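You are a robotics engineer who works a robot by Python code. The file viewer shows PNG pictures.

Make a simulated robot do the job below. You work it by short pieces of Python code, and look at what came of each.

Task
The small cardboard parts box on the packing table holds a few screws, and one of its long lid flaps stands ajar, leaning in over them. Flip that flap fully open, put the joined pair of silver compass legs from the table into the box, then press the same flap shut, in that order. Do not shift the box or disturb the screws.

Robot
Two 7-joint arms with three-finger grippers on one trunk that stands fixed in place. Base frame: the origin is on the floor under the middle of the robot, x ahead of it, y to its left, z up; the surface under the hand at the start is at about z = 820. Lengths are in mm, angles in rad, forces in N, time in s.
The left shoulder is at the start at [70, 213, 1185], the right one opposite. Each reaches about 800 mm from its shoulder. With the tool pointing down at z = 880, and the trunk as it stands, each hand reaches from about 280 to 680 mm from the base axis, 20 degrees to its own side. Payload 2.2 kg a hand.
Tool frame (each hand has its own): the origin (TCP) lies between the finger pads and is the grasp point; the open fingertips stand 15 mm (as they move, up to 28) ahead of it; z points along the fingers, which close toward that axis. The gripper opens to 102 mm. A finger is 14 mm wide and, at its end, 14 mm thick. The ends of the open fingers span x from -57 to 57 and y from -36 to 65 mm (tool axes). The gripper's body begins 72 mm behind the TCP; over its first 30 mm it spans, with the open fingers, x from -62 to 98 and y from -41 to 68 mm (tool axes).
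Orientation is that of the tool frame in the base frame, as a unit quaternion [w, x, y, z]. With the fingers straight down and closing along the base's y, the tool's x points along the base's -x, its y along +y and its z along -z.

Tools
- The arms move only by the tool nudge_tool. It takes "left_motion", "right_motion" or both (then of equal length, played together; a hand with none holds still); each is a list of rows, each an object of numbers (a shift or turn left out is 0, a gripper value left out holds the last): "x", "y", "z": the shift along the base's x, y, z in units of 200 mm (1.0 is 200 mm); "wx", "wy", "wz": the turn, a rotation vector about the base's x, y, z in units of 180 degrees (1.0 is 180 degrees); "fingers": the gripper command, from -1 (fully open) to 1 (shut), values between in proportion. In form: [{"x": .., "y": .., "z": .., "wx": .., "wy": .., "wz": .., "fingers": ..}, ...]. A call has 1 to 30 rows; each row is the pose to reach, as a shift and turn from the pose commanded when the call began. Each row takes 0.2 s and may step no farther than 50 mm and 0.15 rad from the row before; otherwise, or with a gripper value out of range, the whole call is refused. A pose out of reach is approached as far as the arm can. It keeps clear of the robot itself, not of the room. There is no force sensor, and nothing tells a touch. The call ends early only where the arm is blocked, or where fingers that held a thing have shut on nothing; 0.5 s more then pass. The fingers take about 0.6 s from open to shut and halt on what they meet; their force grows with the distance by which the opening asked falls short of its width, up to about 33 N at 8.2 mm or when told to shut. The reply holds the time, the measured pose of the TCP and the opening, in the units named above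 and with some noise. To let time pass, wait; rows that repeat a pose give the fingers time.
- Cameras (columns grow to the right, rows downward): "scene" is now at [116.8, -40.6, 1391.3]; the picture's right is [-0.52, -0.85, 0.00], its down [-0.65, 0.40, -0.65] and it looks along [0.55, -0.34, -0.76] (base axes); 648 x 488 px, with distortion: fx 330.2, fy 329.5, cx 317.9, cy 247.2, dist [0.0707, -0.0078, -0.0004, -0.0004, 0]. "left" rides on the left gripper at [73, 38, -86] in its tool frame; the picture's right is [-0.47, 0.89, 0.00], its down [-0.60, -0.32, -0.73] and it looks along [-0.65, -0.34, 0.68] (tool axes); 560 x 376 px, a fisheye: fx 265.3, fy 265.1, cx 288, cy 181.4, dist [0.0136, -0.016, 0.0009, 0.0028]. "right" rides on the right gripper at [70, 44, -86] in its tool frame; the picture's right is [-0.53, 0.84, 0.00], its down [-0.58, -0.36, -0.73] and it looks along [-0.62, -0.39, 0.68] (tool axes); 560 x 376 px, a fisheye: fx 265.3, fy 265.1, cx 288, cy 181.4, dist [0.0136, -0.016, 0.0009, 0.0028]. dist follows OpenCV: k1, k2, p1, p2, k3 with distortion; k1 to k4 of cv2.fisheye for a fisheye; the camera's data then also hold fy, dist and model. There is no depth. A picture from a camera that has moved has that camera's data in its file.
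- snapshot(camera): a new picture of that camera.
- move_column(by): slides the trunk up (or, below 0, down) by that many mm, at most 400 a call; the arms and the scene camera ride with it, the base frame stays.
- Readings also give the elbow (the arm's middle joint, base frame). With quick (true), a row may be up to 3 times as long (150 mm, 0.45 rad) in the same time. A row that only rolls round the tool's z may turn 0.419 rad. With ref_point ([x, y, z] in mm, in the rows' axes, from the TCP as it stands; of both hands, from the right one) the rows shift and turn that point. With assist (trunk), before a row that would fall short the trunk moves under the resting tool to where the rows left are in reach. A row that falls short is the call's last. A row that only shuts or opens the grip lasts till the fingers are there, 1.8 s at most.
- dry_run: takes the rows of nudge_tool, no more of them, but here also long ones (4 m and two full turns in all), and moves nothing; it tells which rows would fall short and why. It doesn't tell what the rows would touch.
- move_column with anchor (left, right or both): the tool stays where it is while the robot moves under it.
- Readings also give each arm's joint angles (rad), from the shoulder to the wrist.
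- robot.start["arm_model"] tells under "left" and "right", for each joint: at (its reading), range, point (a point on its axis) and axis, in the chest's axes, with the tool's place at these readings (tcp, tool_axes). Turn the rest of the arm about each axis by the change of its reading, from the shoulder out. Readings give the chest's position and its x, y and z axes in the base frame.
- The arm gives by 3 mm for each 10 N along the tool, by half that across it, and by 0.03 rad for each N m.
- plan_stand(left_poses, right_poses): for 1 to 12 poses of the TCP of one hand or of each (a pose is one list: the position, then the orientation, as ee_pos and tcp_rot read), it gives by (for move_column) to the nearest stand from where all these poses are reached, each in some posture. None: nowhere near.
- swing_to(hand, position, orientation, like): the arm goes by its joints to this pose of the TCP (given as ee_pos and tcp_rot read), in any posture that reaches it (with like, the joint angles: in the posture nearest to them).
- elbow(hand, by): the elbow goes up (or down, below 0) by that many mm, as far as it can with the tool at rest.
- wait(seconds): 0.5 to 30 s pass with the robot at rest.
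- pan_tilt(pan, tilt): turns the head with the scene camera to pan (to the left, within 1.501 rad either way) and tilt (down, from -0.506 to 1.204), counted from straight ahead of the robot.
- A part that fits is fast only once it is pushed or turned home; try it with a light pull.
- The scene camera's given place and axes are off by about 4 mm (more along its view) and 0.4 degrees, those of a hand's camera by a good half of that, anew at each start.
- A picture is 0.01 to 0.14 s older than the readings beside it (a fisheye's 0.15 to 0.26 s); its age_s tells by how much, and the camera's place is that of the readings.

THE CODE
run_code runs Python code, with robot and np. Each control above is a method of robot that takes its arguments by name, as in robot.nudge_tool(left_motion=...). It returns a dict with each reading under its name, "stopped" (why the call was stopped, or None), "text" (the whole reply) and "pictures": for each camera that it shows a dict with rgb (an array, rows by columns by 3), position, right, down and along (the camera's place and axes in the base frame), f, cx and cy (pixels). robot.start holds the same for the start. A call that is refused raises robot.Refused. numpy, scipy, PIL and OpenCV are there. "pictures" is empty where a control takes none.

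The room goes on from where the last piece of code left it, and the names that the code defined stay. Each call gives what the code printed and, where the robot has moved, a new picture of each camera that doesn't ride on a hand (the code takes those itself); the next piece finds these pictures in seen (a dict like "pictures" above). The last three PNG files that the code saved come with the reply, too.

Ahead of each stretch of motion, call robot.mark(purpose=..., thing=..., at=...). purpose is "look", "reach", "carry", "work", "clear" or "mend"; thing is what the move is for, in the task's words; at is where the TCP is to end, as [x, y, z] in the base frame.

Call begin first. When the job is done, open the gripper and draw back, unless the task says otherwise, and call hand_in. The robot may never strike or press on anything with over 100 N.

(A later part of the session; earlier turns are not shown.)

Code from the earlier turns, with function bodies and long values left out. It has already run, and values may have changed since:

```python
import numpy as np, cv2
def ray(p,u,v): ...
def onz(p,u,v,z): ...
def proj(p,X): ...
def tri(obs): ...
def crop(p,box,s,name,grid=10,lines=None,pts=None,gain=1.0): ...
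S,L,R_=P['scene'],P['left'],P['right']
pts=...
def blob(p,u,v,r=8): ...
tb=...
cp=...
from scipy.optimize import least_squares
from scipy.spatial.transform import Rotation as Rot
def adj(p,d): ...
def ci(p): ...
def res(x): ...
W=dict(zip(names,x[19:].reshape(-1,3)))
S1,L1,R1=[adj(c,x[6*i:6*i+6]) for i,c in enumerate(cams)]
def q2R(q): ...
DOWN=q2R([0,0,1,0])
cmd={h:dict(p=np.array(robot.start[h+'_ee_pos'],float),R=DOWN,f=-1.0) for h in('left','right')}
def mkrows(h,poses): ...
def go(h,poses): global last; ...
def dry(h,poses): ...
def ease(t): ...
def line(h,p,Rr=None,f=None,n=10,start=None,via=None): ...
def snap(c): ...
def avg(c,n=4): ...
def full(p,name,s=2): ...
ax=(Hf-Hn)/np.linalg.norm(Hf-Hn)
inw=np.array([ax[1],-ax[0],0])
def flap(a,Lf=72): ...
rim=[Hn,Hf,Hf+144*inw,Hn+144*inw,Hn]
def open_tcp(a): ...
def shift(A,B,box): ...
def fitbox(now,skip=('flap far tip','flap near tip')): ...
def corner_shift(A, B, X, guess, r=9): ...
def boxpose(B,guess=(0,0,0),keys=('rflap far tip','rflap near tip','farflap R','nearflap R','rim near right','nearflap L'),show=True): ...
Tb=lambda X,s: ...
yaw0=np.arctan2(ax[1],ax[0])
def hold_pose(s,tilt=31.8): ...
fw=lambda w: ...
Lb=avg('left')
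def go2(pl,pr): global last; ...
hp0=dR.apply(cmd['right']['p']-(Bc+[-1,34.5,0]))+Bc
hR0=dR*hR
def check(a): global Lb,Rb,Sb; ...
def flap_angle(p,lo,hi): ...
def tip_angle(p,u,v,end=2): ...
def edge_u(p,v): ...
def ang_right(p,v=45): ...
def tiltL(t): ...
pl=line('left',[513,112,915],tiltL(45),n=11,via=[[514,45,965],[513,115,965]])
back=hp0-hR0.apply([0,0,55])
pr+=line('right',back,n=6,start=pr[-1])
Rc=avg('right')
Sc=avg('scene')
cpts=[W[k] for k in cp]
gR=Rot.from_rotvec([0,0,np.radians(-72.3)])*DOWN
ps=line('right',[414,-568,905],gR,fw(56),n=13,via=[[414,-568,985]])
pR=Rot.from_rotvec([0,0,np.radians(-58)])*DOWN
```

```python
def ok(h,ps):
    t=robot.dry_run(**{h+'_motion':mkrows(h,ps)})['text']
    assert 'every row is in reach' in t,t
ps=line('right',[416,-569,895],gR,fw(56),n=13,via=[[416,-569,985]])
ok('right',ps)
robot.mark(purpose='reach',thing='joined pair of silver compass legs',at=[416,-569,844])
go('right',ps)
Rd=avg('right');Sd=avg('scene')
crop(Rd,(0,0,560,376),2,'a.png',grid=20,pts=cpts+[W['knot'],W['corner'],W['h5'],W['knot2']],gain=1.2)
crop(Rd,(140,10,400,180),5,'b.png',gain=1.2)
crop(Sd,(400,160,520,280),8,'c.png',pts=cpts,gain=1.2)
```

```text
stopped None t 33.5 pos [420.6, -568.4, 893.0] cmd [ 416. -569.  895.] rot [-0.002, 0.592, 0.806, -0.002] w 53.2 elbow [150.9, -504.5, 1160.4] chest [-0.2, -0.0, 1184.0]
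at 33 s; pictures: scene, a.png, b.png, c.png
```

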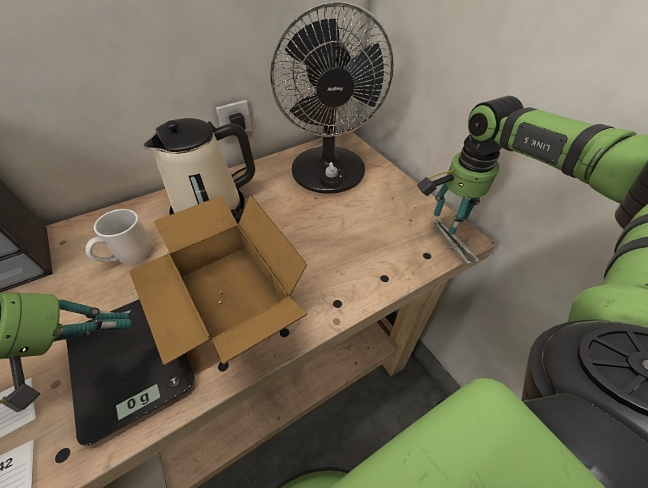

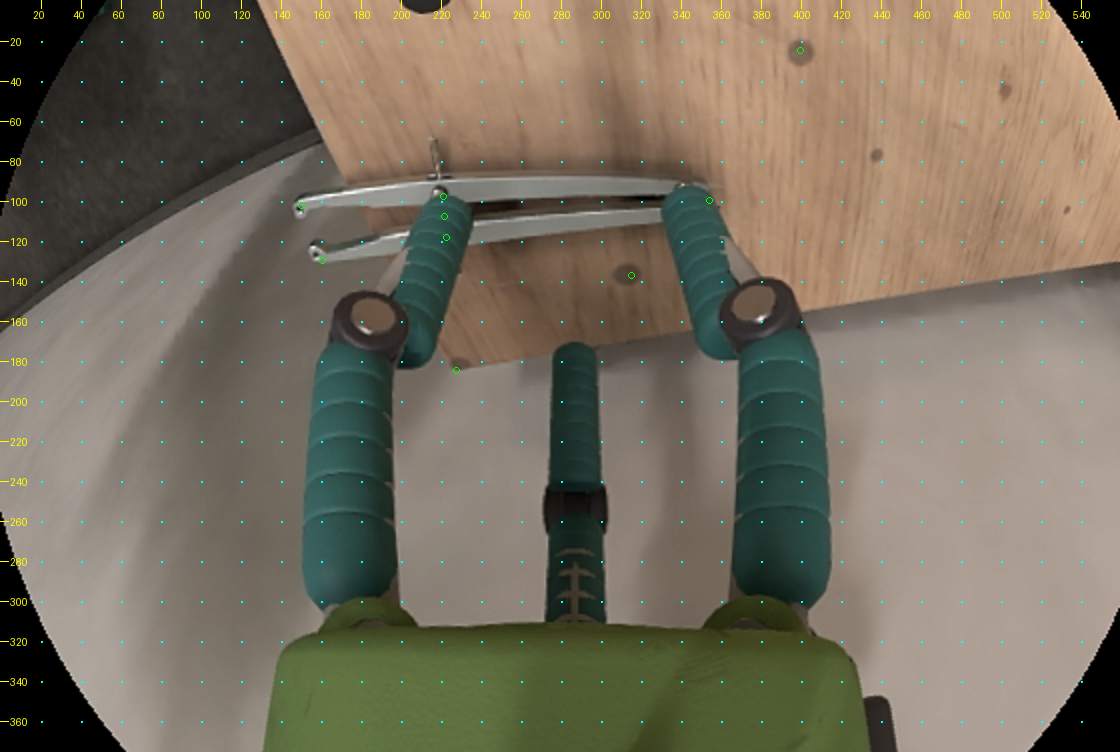

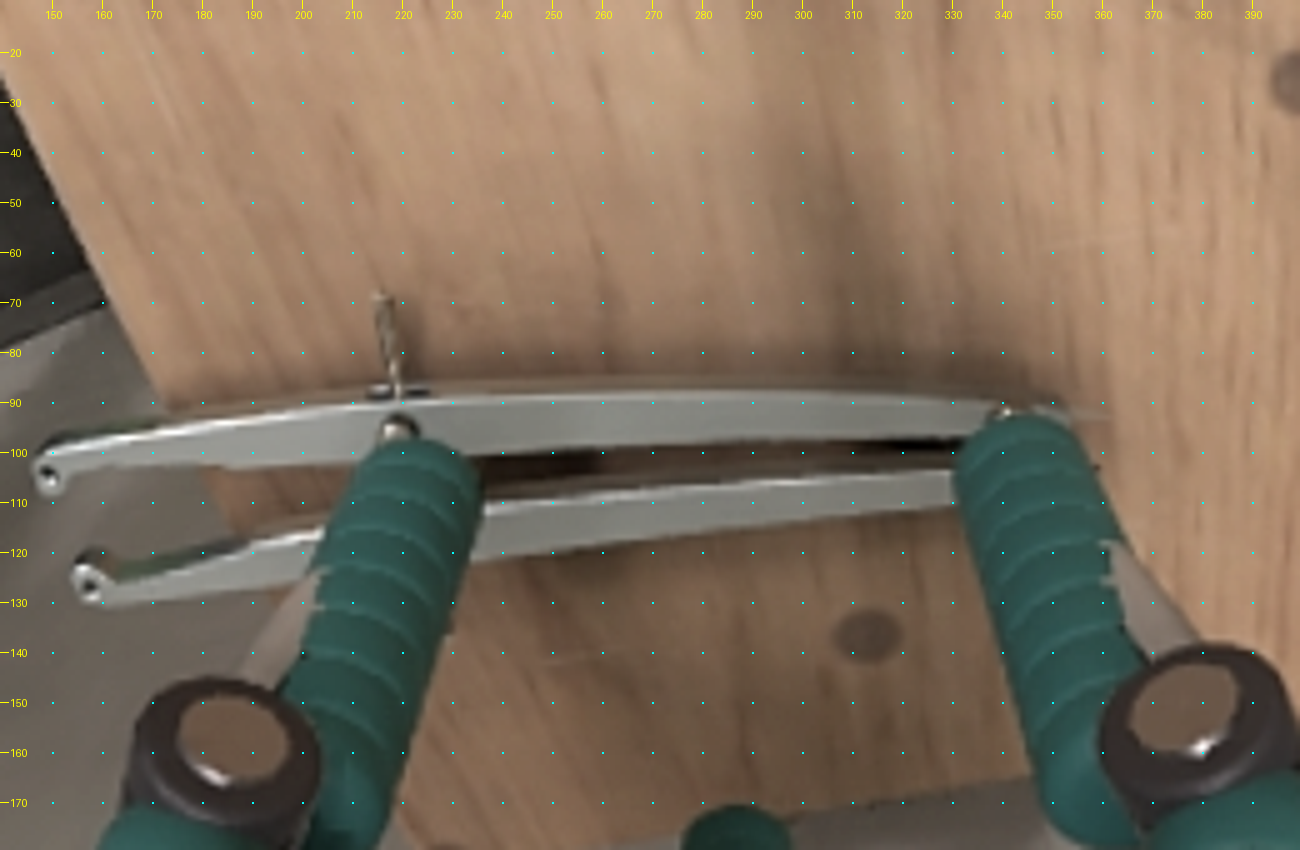

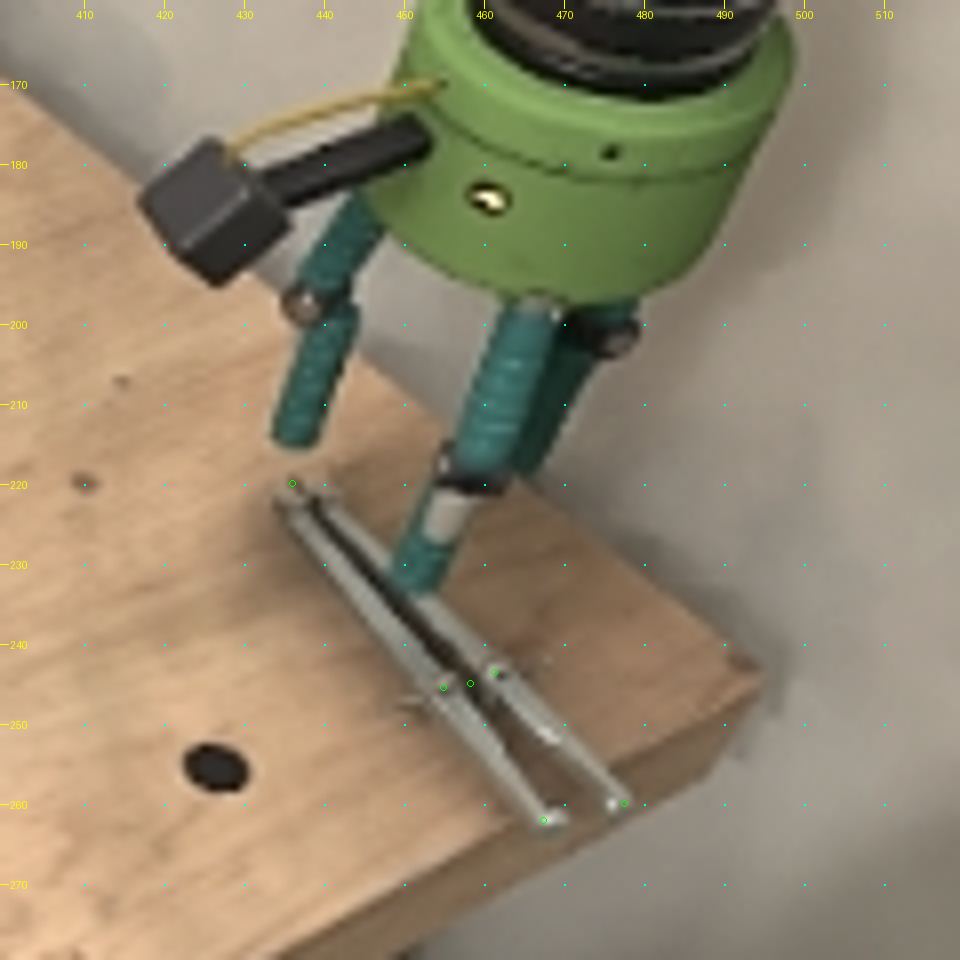

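```python
for k,v in {'knot':[(Sd,454.3,225.4),(R1,160.5,82.2),(Rc,173.5,137.3),(Rd,313,136.7)],
 'knot2':[(Sd,410,219.9),(R1,211.3,85.9),(Rc,261.7,131),blob(Rd,399.5,25.5,10)],
 'pivL':[(R1,159,48),(Rc,167.3,77),(Rd,219,95.5)],
 'spin':[(Rc,182.5,65),(Rd,216,68.5)],
 'eyeL':[(Rc,138.3,37.7),(Rd,149.3,104.5)],
 'fing near':[(Sd,450.8,231.7),(Rd,222,106)],'fing far':[(Sd,436.3,213.7),(Rd,343.5,101.5)]}.items(): print(k,*tri(v),tri(v[-2:]))
u_=np.array([0.977,-0.213,0]);n_=np.array([0.213,0.977,0]);wc=np.array([376.2,-565.5,0])
for u,v,z in [(240,88.7,825),(280,88,823),(320,89,821),(240,121,825),(280,115.8,823),(320,111.5,821),(216,68.5,824),(361,93,820)]:
    X=onz(Rd,u,v,z); print(X.round(1),round((X-wc)@u_,1),round((X-wc)@n_,1))
tcp=np.array(last['right_ee_pos']);Rm=q2R(last['right_tcp_rot'])
def tips(tcp,Rm,w,zz=27.5):
    r=w/2+7; t=np.linspace(0,2*np.pi,13)
    return [tcp+Rm.apply(np.stack([r*np.cos(a)+7*np.cos(t),r*np.sin(a)+7*np.sin(t),zz+0*t],1)) for a in np.radians([90,210,330])]
print([T[:-1].mean(0).round(1) for T in tips(tcp,Rm,53.2)])
crop(Rd,(180,60,400,220),5,'b.png',lines=tips(tcp,Rm,53.2),gain=1.2)
crop(Sd,(400,160,520,280),8,'c.png',lines=tips(tcp,Rm,53.2),gain=1.2)
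```

```text
knot [ 428.8 -613.3  816.9] [0.7, 0.4, 1.2, 1.0] (array([ 428.7, -611.8,  819.4]), [1.0, 1.0])
knot2 [ 500.8 -538.5  813.4] [0.5, 0.6, 1.1, 0.6] (array([ 495.1, -534. ,  828.4]), [0.3, 0.3])
pivL [ 378.1 -555.3  830.1] [0.8, 1.1, 1.3] (array([ 378.6, -554.9,  830.6]), [1.1, 1.1])
spin [ 382.4 -537.5  826.1] [0.4, 0.4] (array([ 382.4, -537.5,  826.1]), [0.4, 0.4])
eyeL [ 329.4 -542.9  832.8] [0.7, 0.7] (array([ 329.4, -542.9,  832.8]), [0.7, 0.7])
fing near [ 392.7 -544.3  865.4] [0.1, 0.1] (array([ 392.7, -544.3,  865.4]), [0.1, 0.1])
fing far [ 451.2 -558.2  864.6] [0.3, 0.3] (array([ 451.2, -558.2,  864.6]), [0.3, 0.3])
[ 391.5 -555.7  825. ] 12.9 12.8
[ 416.  -563.4  823. ] 38.4 10.6
[ 440.9 -571.4  821. ] 64.5 8.0
[ 382.3 -579.6  825. ] 9.0 -12.4
[ 410.1 -584.2  823. ] 37.1 -11.1
[ 437.6 -588.8  821. ] 64.9 -9.7
[ 381.7 -537.7  824. ] -0.6 28.3
[ 467.7 -580.7  820. ] 92.7 4.6
[array([ 452.5, -558.4,  865.3]), array([ 413.1, -601.2,  865.6]), array([ 395.7, -545.7,  865.6])]
at 33 s; pictures: b.png, c.png
```

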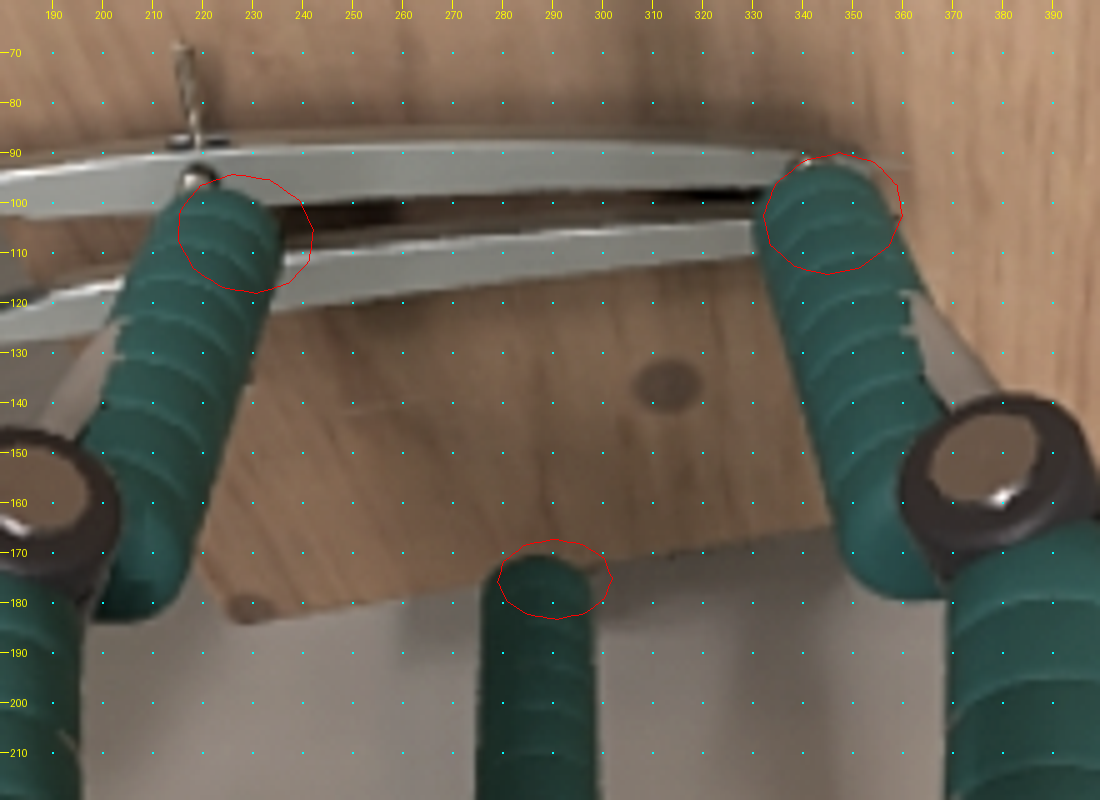

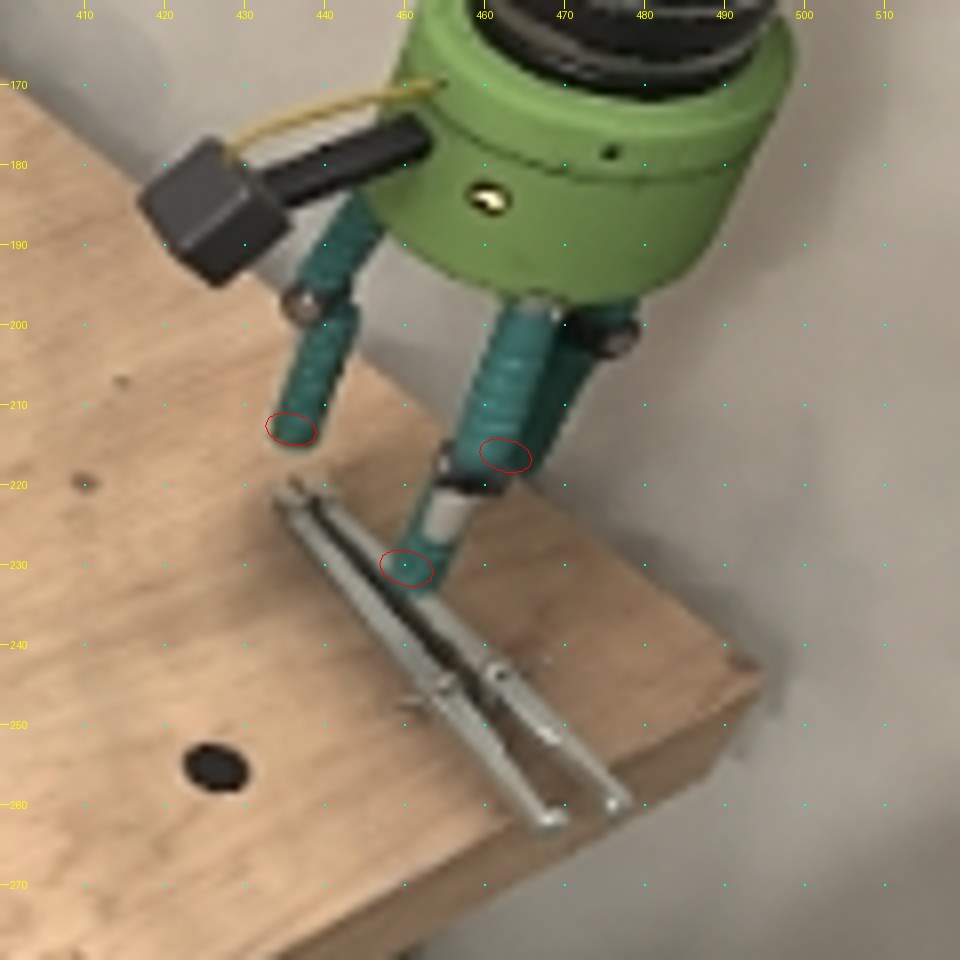

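```python
def adjc(p,d):
    B=np.stack([p['right'],p['down'],p['along']],1)
    return adj(p,np.concatenate([B@d[:3],B@d[3:6]]))
obsT={'knot':[(S,454.5,225.5),(L,62,148.8),(R_,160.5,82.2),blob(Rc,173.5,137.3,6),blob(Rd,313,136.7,10)],
 'knot2':[(S,410,219.9),(R_,211.3,85.9),blob(Rc,261.7,131,7),blob(Rd,399.5,25.5,10)],
 'k4':[(S,414.7,207.2),blob(R_,206.5,107,3),blob(Rc,253.3,165.3,4),blob(Rd,437.5,77,6)],
 'k5':[blob(R_,233,120.5,3),blob(Rd,502,44,6)],
 'h5':tb['h5']+[blob(Rc,224.5,38.5,13)],'h4':tb['h4'],'h3':tb['h3'],'h1':tb['h1'],'knot3':tb['knot3']+[blob(Rc,424.5,149.5,4)]}
obsO={'pivL':[(R_,159,48),(Rc,167.3,77),(Rd,219,95.5)],'spin':[(Rc,182.5,65),(Rd,216,68.5)],'eyeL':[(Rc,138.3,37.7),(Rd,149.3,104.5)]}
obsO.update({k:v for k,v in pts.items() if not k.startswith('hole')})
ob={**obsT,**obsO};nm=list(ob)
fc=[T[:-1].mean(0) for T in tips(tcp,Rm,54.5,26.5)]; fo=[(343.5,102.5),(287,177.5),(222.5,107)]
def res2(x):
    cs={id(S):adj(S,x[:6]),id(L):adjc(L,x[6:12])}
    for p in(R_,Rc,Rd): cs[id(p)]=adjc(p,x[12:18])
    r=[]
    for i,(a,b) in enumerate([(4,.007),(2.5,.005),(2.5,.005)]): r+=list(x[6*i:6*i+3]/a)+list(x[6*i+3:6*i+6]/b)
    r+=list(((proj(cs[id(Rd)],fc)-fo)/2).ravel())
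    for n,X in zip(nm,x[19:].reshape(-1,3)):
        for p,u,v in ob[n]: r+=list((proj(cs[id(p)],X)[0]-[u,v])/0.6)
        if n in obsT: r.append((X[2]-x[18])/0.3)
    return np.array(r)
x0=np.concatenate([np.zeros(18),[815],np.concatenate([tri(ob[n])[0] for n in nm])])
so=least_squares(res2,x0,loss='soft_l1',x_scale='jac');x=so.x
print(x[:18].reshape(3,6),x[18],np.sqrt(np.linalg.inv(so.jac.T@so.jac)[18,18]),np.sqrt(np.mean(so.fun**2)))
for n,X in zip(nm,x[19:].reshape(-1,3)): print(n,X.round(1))
rcor=x[12:18].copy(); lcor=x[6:12].copy(); Rd1=adjc(Rd,rcor)
for u,v,z in [(240,88.7,827),(280,88,825),(320,89,823),(240,121,827),(280,115.8,825),(320,111.5,823),(216,68.5,825),(361,93,821)]:
    X=onz(Rd1,u,v,z); print(X.round(1),round((X-wc)@u_,1),round((X-wc)@n_,1))
```

```text
[[ 1.1873  1.3577  8.8666  0.0002 -0.0029  0.0037]
 [-0.8674  0.4745  0.5816  0.0005  0.0004  0.0005]
 [ 1.901  -0.7073 -3.0495 -0.0066  0.0012  0.0011]] 819.5520458034338 1.5831962013918086 0.545860550772155
knot [ 430.5 -612.3  819.6]
knot2 [ 501.5 -536.3  819.5]
k4 [ 528.8 -576.9  819.6]
k5 [ 586.1 -553.3  819.5]
h5 [ 395.6 -489.7  819.6]
h4 [ 395.1 -370.   819.6]
h3 [ 395.2 -250.1  819.5]
h1 [395.4 -10.5 819.5]
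knot3 [ 696.  -379.4  819.6]
pivL [ 379.1 -555.2  828.3]
spin [ 383.2 -537.5  823.3]
eyeL [ 329.3 -542.6  831.1]
flap far tip [620.3 -32.6 965.5]
flap near tip [413.5 -40.6 965.5]
hinge near [408.7 -10.  902.2]
hinge far [624.4  -2.7 899.6]
rim far right [ 624.9 -145.4  902. ]
rim near right [ 413.4 -154.2  901.7]
rflap far tip [ 625.6 -184.8  964.5]
rflap near tip [ 415.9 -192.3  964.7]
farflap L [685.8  -3.2 933.8]
farflap R [ 689.9 -143.4  934.9]
nearflap R [ 350.  -154.8  937.4]
floor far right [ 626.7 -147.7  823.1]
[ 394.  -554.6  827. ] 15.1 14.4
[ 418.5 -562.3  825. ] 40.7 12.1
[ 443.4 -570.4  823. ] 66.7 9.5
[ 384.8 -578.6  827. ] 11.2 -11.0
[ 412.6 -583.3  825. ] 39.3 -9.6
[ 440.1 -587.9  823. ] 67.2 -8.3
[ 383.9 -536.9  825. ] 1.4 29.5
[ 470.5 -580.3  821. ] 95.2 5.6
at 33 s; pictures: none, as the robot has not moved
```

```python
cmd['right']['p']=np.array(last['right_ee_pos'])
gR=Rot.from_rotvec([0,0,np.radians(-76.3)])*DOWN
ps=line('right',[418.7,-567.4,857],gR,n=5); ok('right',ps); go('right',ps)
Re=avg('right');Se=avg('scene')
Wt=dict(zip(nm,x[19:].reshape(-1,3)))
crop(adjc(Re,rcor),(0,0,560,376),2,'a.png',grid=20,pts=[Wt[k] for k in('knot','knot2','k4','k5','h5','pivL','spin','eyeL')],gain=1.2)
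crop(Re,(110,60,400,230),4,'b.png',gain=1.2)
crop(Se,(400,160,520,280),8,'c.png',lines=tips(np.array(last['right_ee_pos']),q2R(last['right_tcp_rot']),54),gain=1.2)
```

```text
stopped None t 35.0 pos [417.3, -568.1, 858.4] cmd [ 418.7 -567.4  857. ] rot [-0.001, 0.619, 0.785, -0.002] w 53.2 elbow [156.4, -501.3, 1146.5] chest [-0.3, -0.0, 1184.0]
at 35 s; pictures: scene, a.png, b.png, c.png
```

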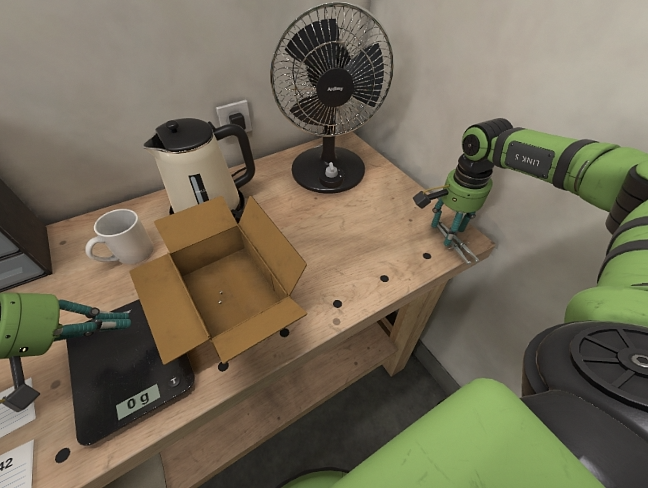

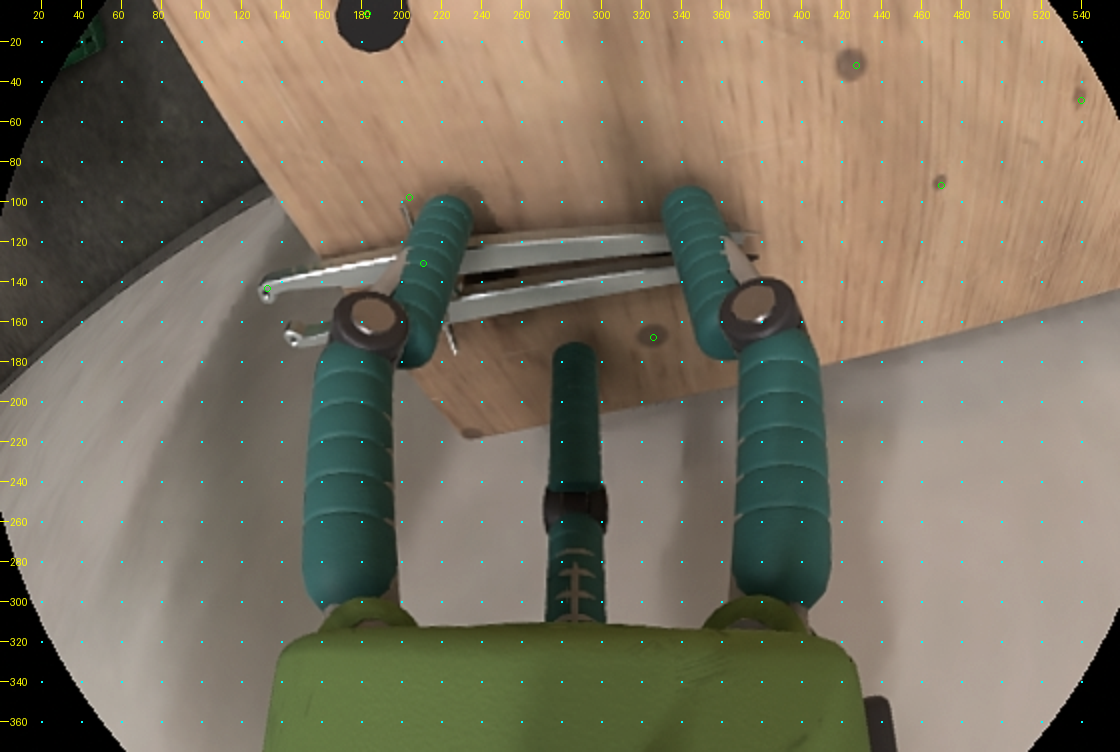

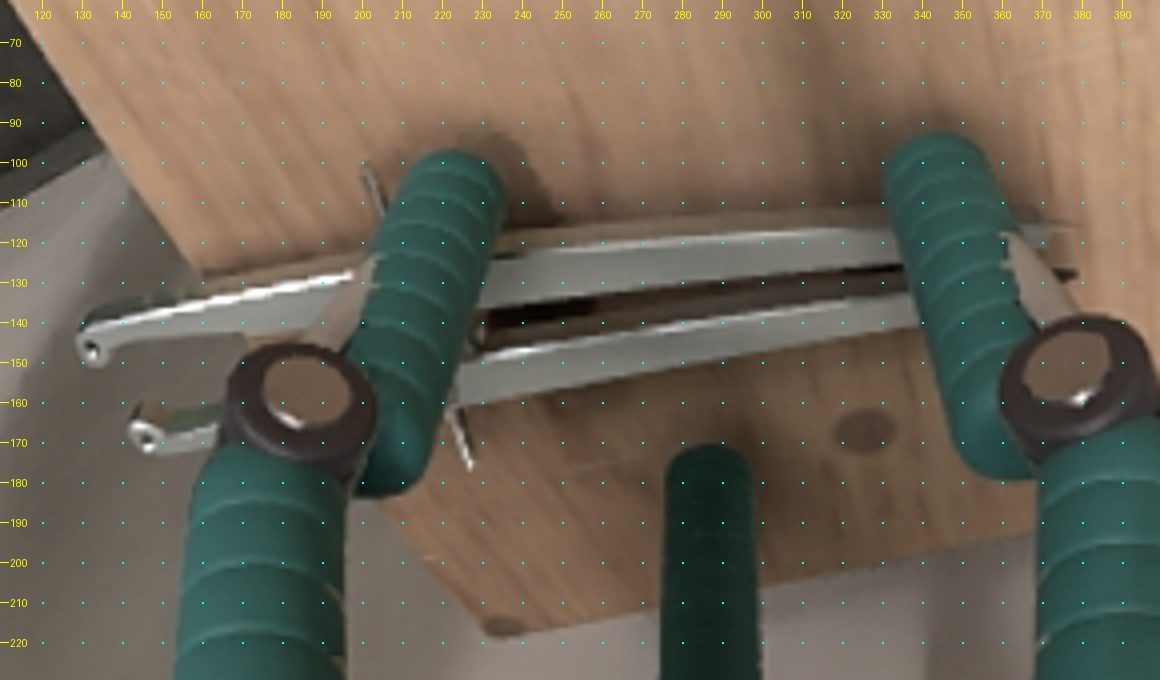

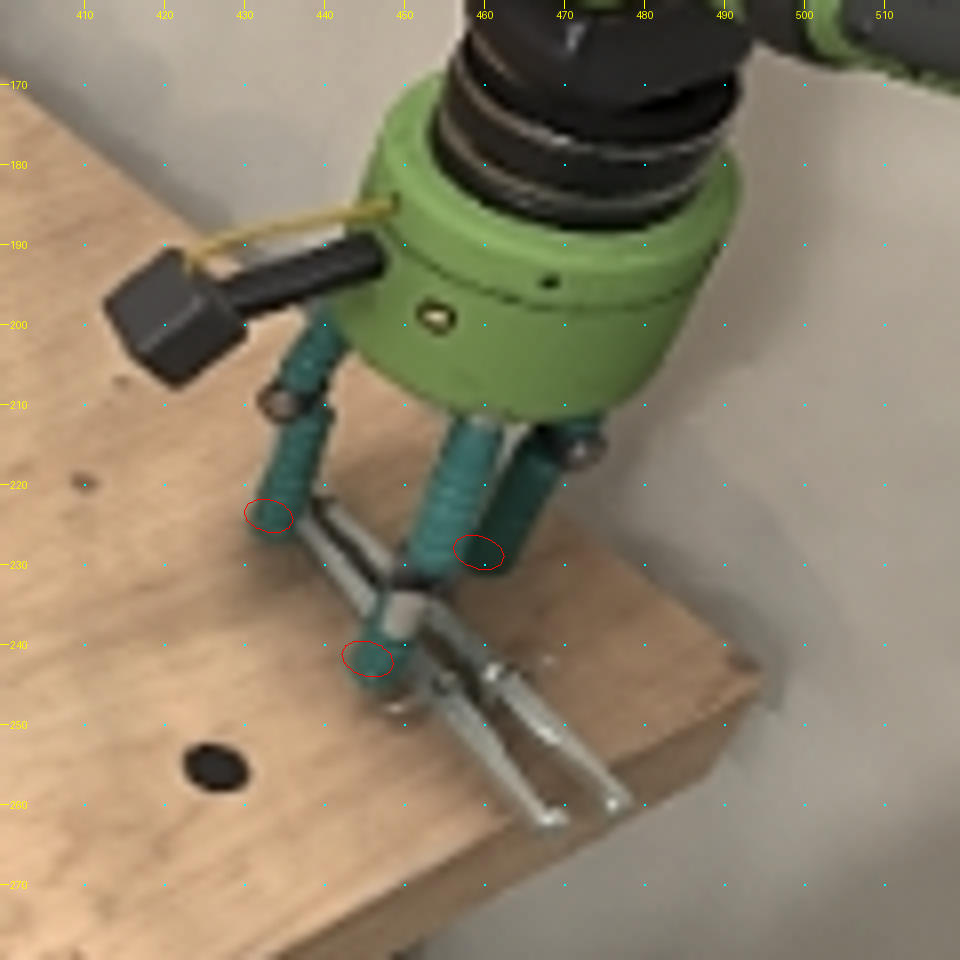

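```python
obsT['knot'].append((Re,325.5,167.2));obsT['knot2'].append(blob(Re,424.5,31,12));obsT['k4'].append(blob(Re,469.5,90.5,7))
obsO['spin'].append((Re,201,102));obsO['eyeL'].append((Re,132.3,146.5));obsO['eyeR']=[(Rd,157.3,126.5),(Re,146,169)];obsO['spin2']=[(Rc,143,95.5),(Re,227,176.5)]
ob={**obsT,**obsO};nm=list(ob)
tcpe=np.array(last['right_ee_pos']);Rme=q2R(last['right_tcp_rot'])
def res3(x):
    cs={id(S):adj(S,x[:6]),id(L):adjc(L,x[6:12])}
    for p in(R_,Rc,Rd,Re): cs[id(p)]=adjc(p,x[12:18])
    r=[]
    for i,(a,b) in enumerate([(4,.007),(2.5,.005),(2.5,.005)]): r+=list(x[6*i:6*i+3]/a)+list(x[6*i+3:6*i+6]/b)
    r+=list(((proj(cs[id(Rd)],fc)-fo)/2).ravel())
    for n,X in zip(nm,x[19:].reshape(-1,3)):
        for p,u,v in ob[n]: r+=list((proj(cs[id(p)],X)[0]-[u,v])/0.6)
        if n in obsT: r.append((X[2]-x[18])/0.3)
    return np.array(r)
x0=np.concatenate([np.zeros(18),[815],np.concatenate([tri(ob[n])[0] for n in nm])])
so=least_squares(res3,x0,loss='soft_l1',x_scale='jac');x=so.x
print(x[:18].reshape(3,6),x[18],np.sqrt(np.linalg.inv(so.jac.T@so.jac)[18,18]),np.sqrt(np.mean(so.fun**2)))
for n,X in zip(nm,x[19:].reshape(-1,3)):
    if n in('knot','knot2','k4','pivL','spin','spin2','eyeL','eyeR','floor far right'): print(n,X.round(1),tri(ob[n][-2:]))
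rcor=x[12:18].copy()
print(Rd['position'],Re['position'],Rm.inv().apply(Rd['position']-tcp),Rme.inv().apply(Re['position']-tcpe))
for a,b in zip(fo,[(433.8,225.3),(460,229.7),(446,243.3)]): print(tri([(adjc(Re,rcor),*a),(Se,*b)]))
```

```text
[[ 0.5327  1.5963  9.4559  0.001  -0.0022  0.0039]
 [-0.3019  0.1385  0.3648  0.0009  0.0006  0.0011]
 [ 1.5375 -0.3153 -3.198  -0.0051  0.0019  0.0006]] 818.0346428802449 1.527979168918312 0.7086898716225698
knot [ 430.  -613.1  818.1] (array([ 427.2, -616.9,  812.4]), [0.3, 0.3])
knot2 [ 501.3 -536.5  818. ] (array([ 504.1, -542.3,  802.9]), [0.2, 0.2])
k4 [ 529.2 -577.3  818. ] (array([ 529.6, -581.8,  810.6]), [0.1, 0.1])
pivL [ 378.8 -555.2  828.4] (array([ 378.6, -554.9,  830.6]), [1.1, 1.1])
spin [ 383.2 -536.3  828.4] (array([ 387.2, -533.1,  838.3]), [0.1, 0.1])
eyeL [ 329.8 -542.3  833.7] (array([ 333.6, -540.6,  837.8]), [0.3, 0.3])
floor far right [ 626.8 -147.1  822.1] (array([ 630.3, -153.8,  808.7]), [2.8, 2.8])
eyeR [ 330.7 -557.8  838.9] (array([ 328.3, -558.9,  836.5]), [0.4, 0.4])
spin2 [ 371.1 -588.8  830.1] (array([ 370.6, -588.5,  830.2]), [0.6, 0.6])
[ 442.1 -488.7  978.7] [ 443.5 -490.9  941. ] [ 69.6923  43.8774 -85.8871] [ 68.8863  43.1188 -82.8522]
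(array([ 450.3, -564.4,  823.7]), [0.5, 0.5])
(array([ 405.9, -603.1,  827.9]), [0.6, 0.6])
(array([ 391.6, -544. ,  827.8]), [0.1, 0.1])
at 35 s; pictures: none, as the robot has not moved
```

```python
gp=np.array([419.3,-567.4,846.8])
ps=line('right',gp,n=3)+[(gp,gR,fw(w)) for w in (44,36,30,23)]
ok('right',ps); go('right',ps)
Rf=avg('right');Sf=avg('scene'); print(Rf['position'])
crop(Rf,(110,60,400,230),4,'b.png',gain=1.2)
crop(Sf,(400,160,520,280),8,'c.png',gain=1.2)
```

```text
stopped None t 37.5 pos [417.0, -568.2, 848.0] cmd [ 419.3 -567.4  846.8] rot [-0.001, 0.619, 0.785, -0.001] w 28.4 elbow [158.9, -500.1, 1142.9] chest [-0.3, -0.0, 1184.0]
[ 444.3 -489.5  933.3]
at 38 s; pictures: scene, b.png, c.png
```

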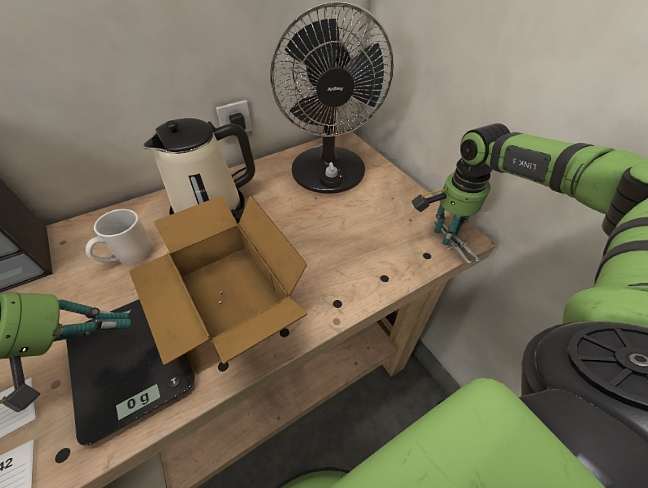

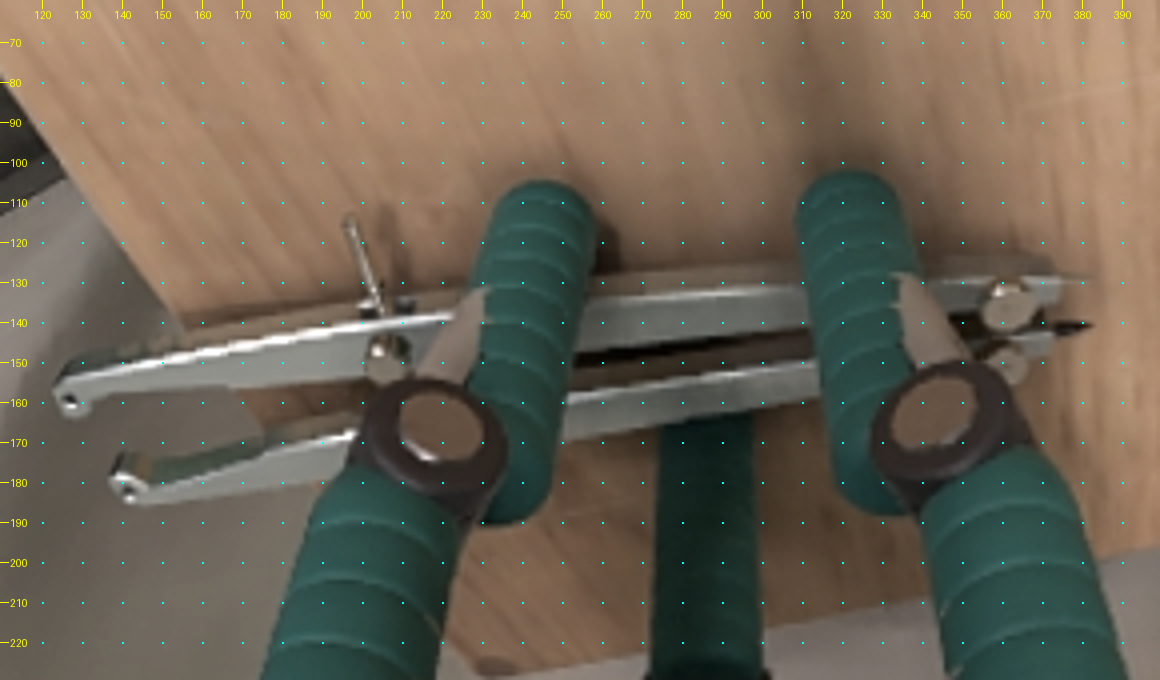

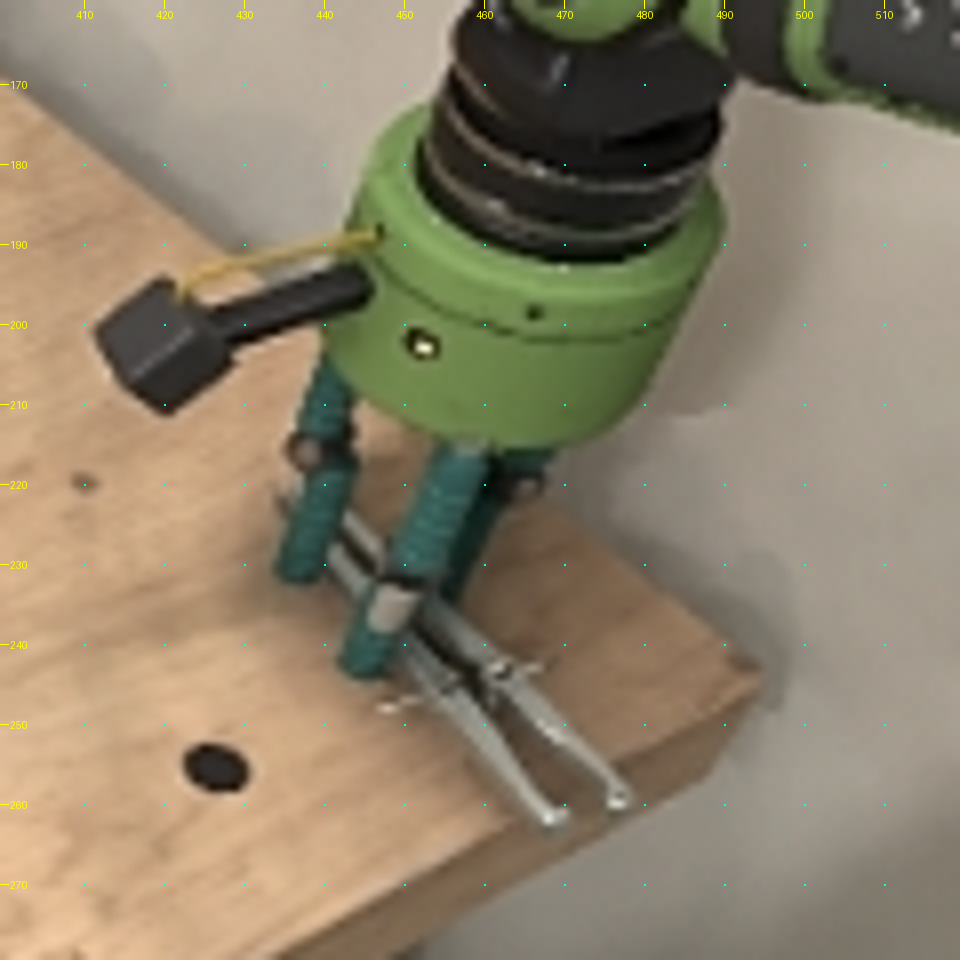

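```python
robot.mark(purpose='carry',thing='joined pair of silver compass legs',at=[536,-97,851])
ps=line('right',[424,-560,900],n=6,via=[gp+[0,0,30]]); ok('right',ps); go('right',ps)
Rg=avg('right');Sg=avg('scene')
crop(Rg,(110,60,400,230),4,'b.png',gain=1.2)
crop(Sg,(400,160,520,280),8,'c.png',gain=1.2)
```

```text
stopped None t 39.1 pos [422.6, -560.3, 899.1] cmd [ 424. -560.  900.] rot [-0.001, 0.619, 0.785, -0.001] w 28.4 elbow [156.9, -500.3, 1157.9] chest [-0.2, -0.0, 1184.0]
at 39 s; pictures: scene, b.png, c.png
```

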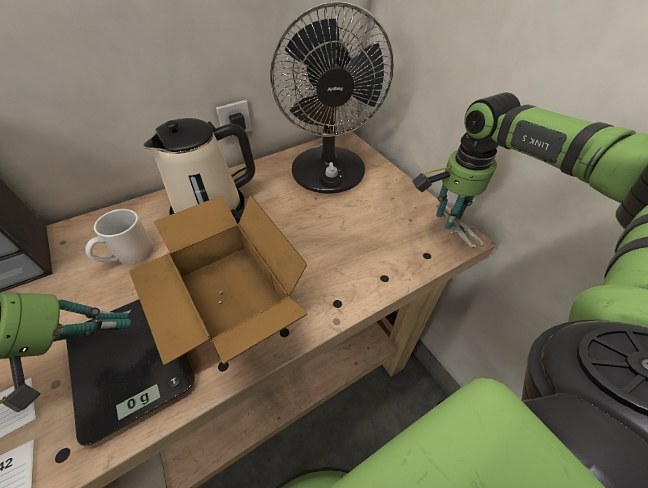

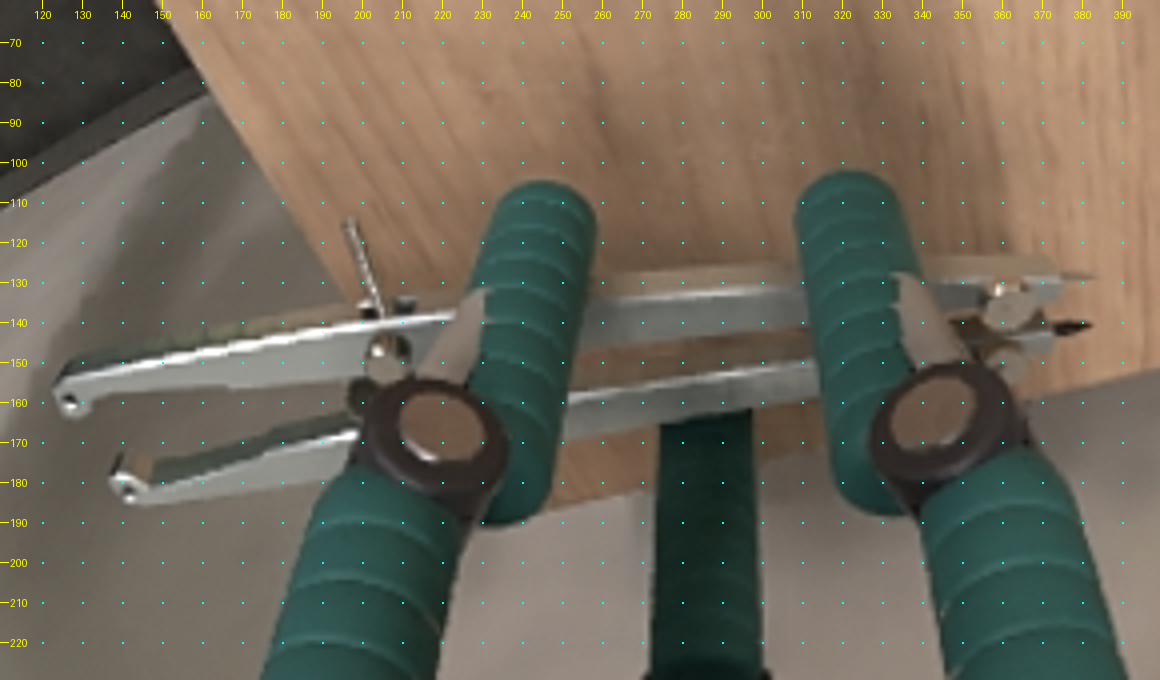

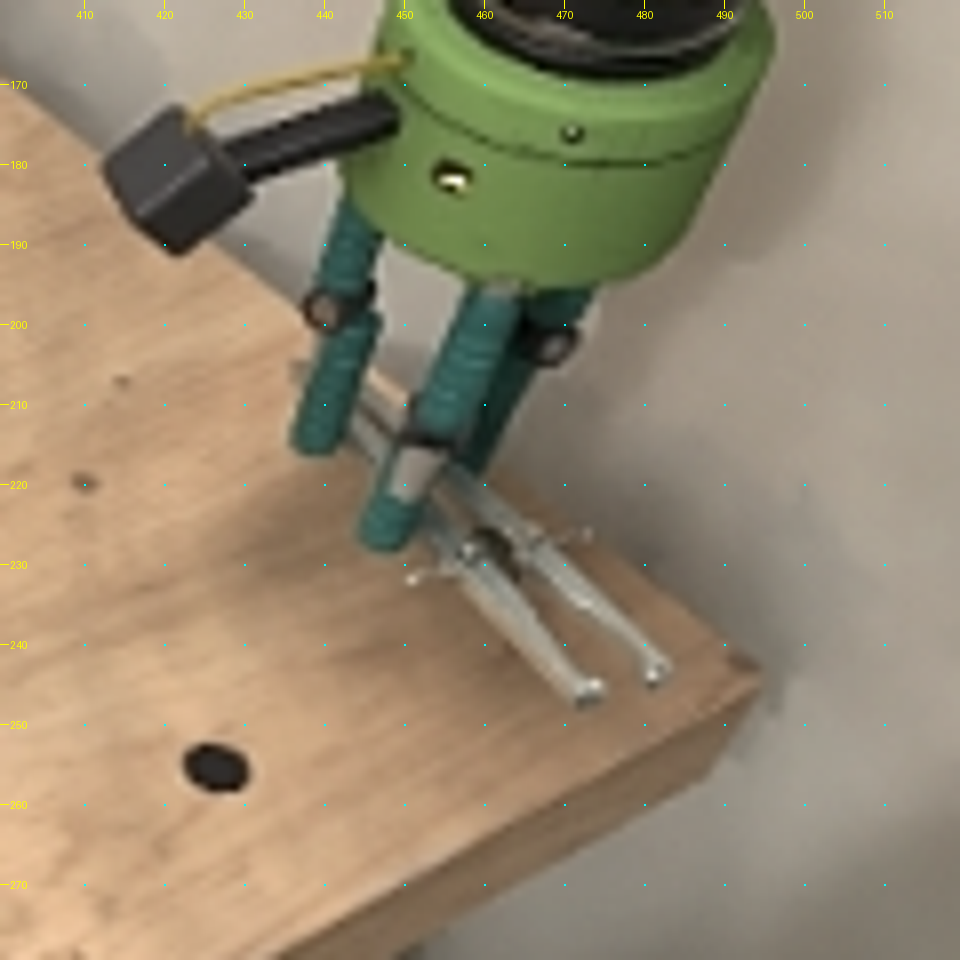

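```python
pR=Rot.from_rotvec([0,0,np.radians(-61.3)])*DOWN
from scipy.interpolate import CubicSpline
def spline(h,way,Rr,n,f=None,rot_end=1.0,start=None):
    c=start or (cmd[h]['p'],cmd[h]['R'],cmd[h]['f']); Wp=np.array([c[0]]+list(way),float)
    t=np.r_[0,np.cumsum(np.linalg.norm(np.diff(Wp,axis=0),axis=1))];t/=t[-1]
    cs=CubicSpline(t,Wp,bc_type='natural'); w=(Rr*c[1].inv()).as_rotvec(); f=c[2] if f is None else f
    return [(cs(ease(i/n)),Rot.from_rotvec(w*ease(min(1,i/n/rot_end)))*c[1],c[2]+(f-c[2])*min(1,i/n/0.7)) for i in range(1,n+1)]
ps=spline('right',[[445,-490,965],[510,-290,1035],[536,-165,1030],[539,-108,990],[539,-98,935]],pR,23,rot_end=0.8)
print(np.array([p[0] for p in ps]).round(0)); ok('right',ps); go('right',ps)
Rg=avg('right');Sg=avg('scene')
tc=cmd['right']['p']
outl=[tc+a*ax-b*inw+[0,0,823-tc[2]] for a,b in [(-94,8),(52,1),(52,-14),(-94,-21),(-94,8)]]
spn=[tc+a*ax-b*inw+[0,0,823-tc[2]] for a,b in [(-42,22),(-42,-35)]]
crop(adjc(Rg,rcor),(0,0,560,376),2,'a.png',grid=20,lines=[rim,outl,spn],gain=1.4)
crop(Sg,(130,180,320,380),5,'b.png',lines=[outl,spn]+tips(np.array([539,-98,850]),pR,40),gain=1.4)
```

```text
[[ 425. -558.  902.]
 [ 426. -552.  909.]
 [ 429. -542.  919.]
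 [ 433. -528.  932.]
 [ 438. -511.  948.]
 [ 445. -491.  964.]
 [ 453. -467.  980.]
 [ 462. -439.  995.]
 [ 472. -408. 1008.]
 [ 483. -375. 1018.]
 [ 495. -340. 1026.]
 [ 506. -304. 1033.]
 [ 516. -268. 1038.]
 [ 525. -233. 1040.]
 [ 531. -199. 1038.]
 [ 536. -166. 1030.]
 [ 538. -137. 1018.]
 [ 539. -116. 1001.]
 [ 539. -104.  981.]
 [ 539. -100.  963.]
 [ 539.  -99.  948.]
 [ 539.  -98.  938.]
 [ 539.  -98.  935.]]
stopped None t 44.1 pos [537.2, -98.8, 935.1] cmd [539. -98. 935.] rot [-0.002, 0.511, 0.86, 0.0] w 28.4 elbow [351.2, -310.6, 1136.7] chest [-0.6, 0.9, 1185.3]
at 44 s; pictures: scene, a.png, b.png
```

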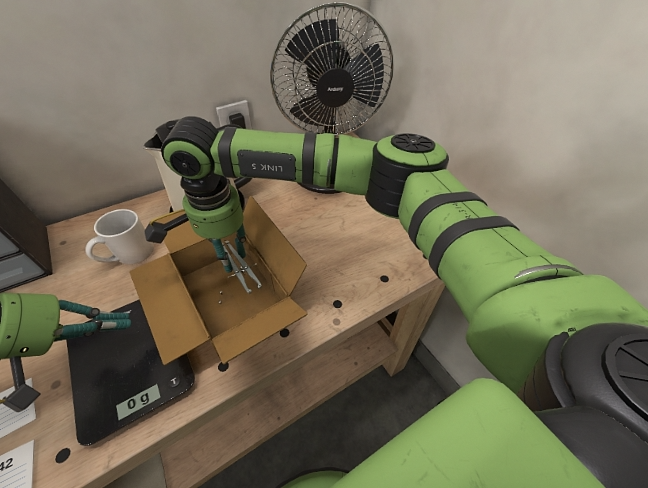

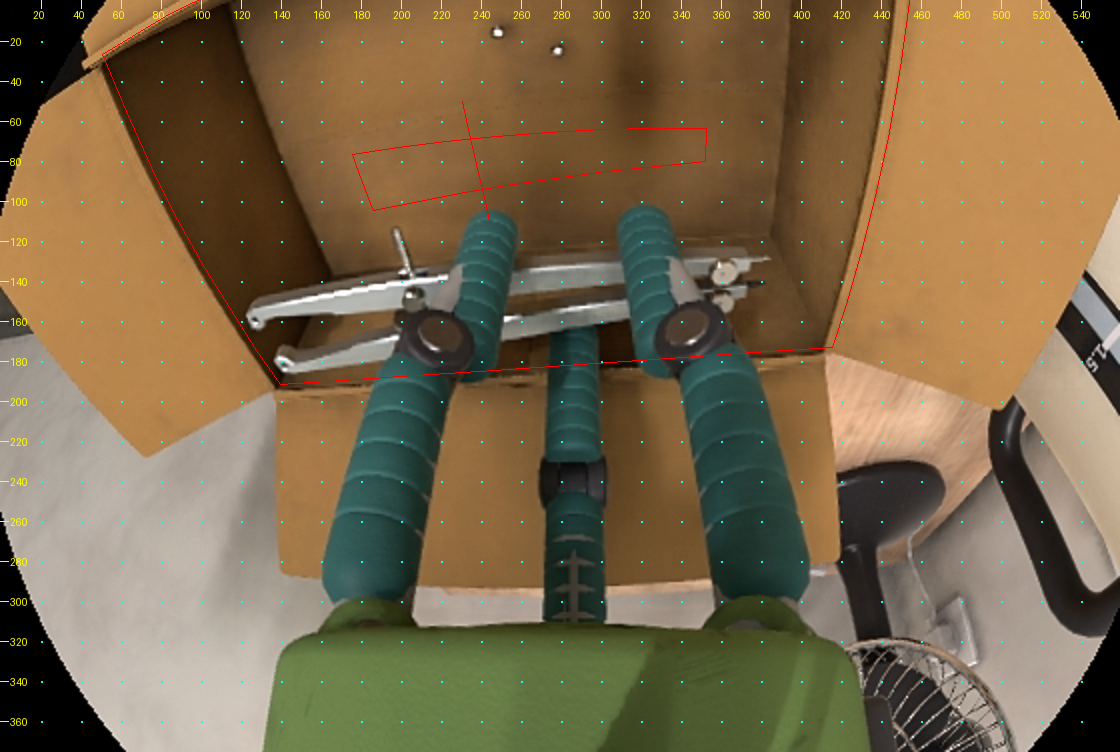

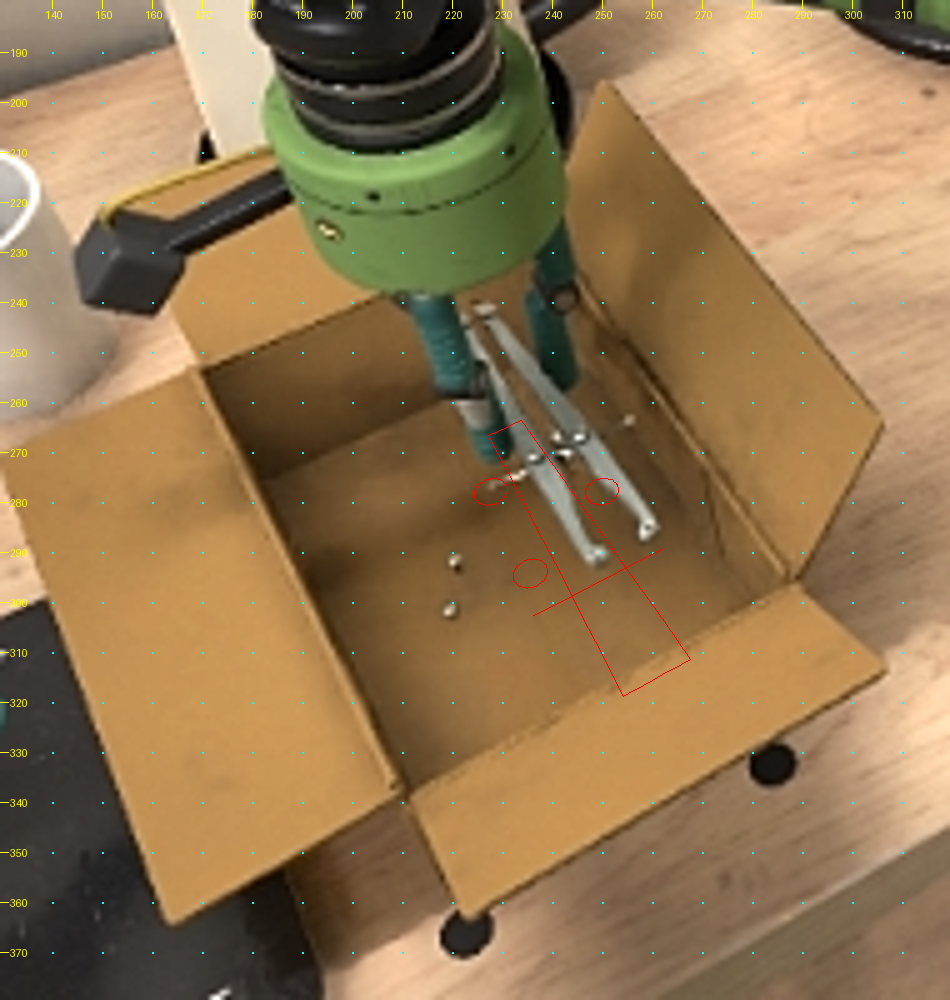

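```python
ps=line('right',[539,-97,850.8],n=9); ok('right',ps); go('right',ps)
Rh=avg('right');Sh=avg('scene'); print(Rh['position'])
crop(Rh,(0,0,560,376),2,'a.png',grid=20,gain=1.4)
crop(Rh,(110,60,400,230),4,'c.png',gain=1.4)
crop(Sh,(130,180,320,380),5,'b.png',gain=1.4)
boxpose(Sh)
```

```text
stopped None t 46.1 pos [539.1, -97.0, 853.3] cmd [539.  -97.  850.8] rot [0.0, 0.511, 0.86, 0.0] w 28.4 elbow [347.7, -300.5, 1099.3] chest [-0.7, 0.9, 1185.4]
[544.1 -14.6 937.8]
   rflap far tip [7.8 7.2] 0.35
   rflap near tip [-0.8 -2.9] 0.99
   farflap R [5.3 0.1] 0.41
   nearflap R [-0.6 -2.9] 0.97
   rim near right [-1. -3.] 0.93
   nearflap L [-0.2 -0.1] 0.79
box dx,dy,yaw [-0.8 -3. ] -0.05 n 3
at 46 s; pictures: scene, a.png, c.png, b.png
```

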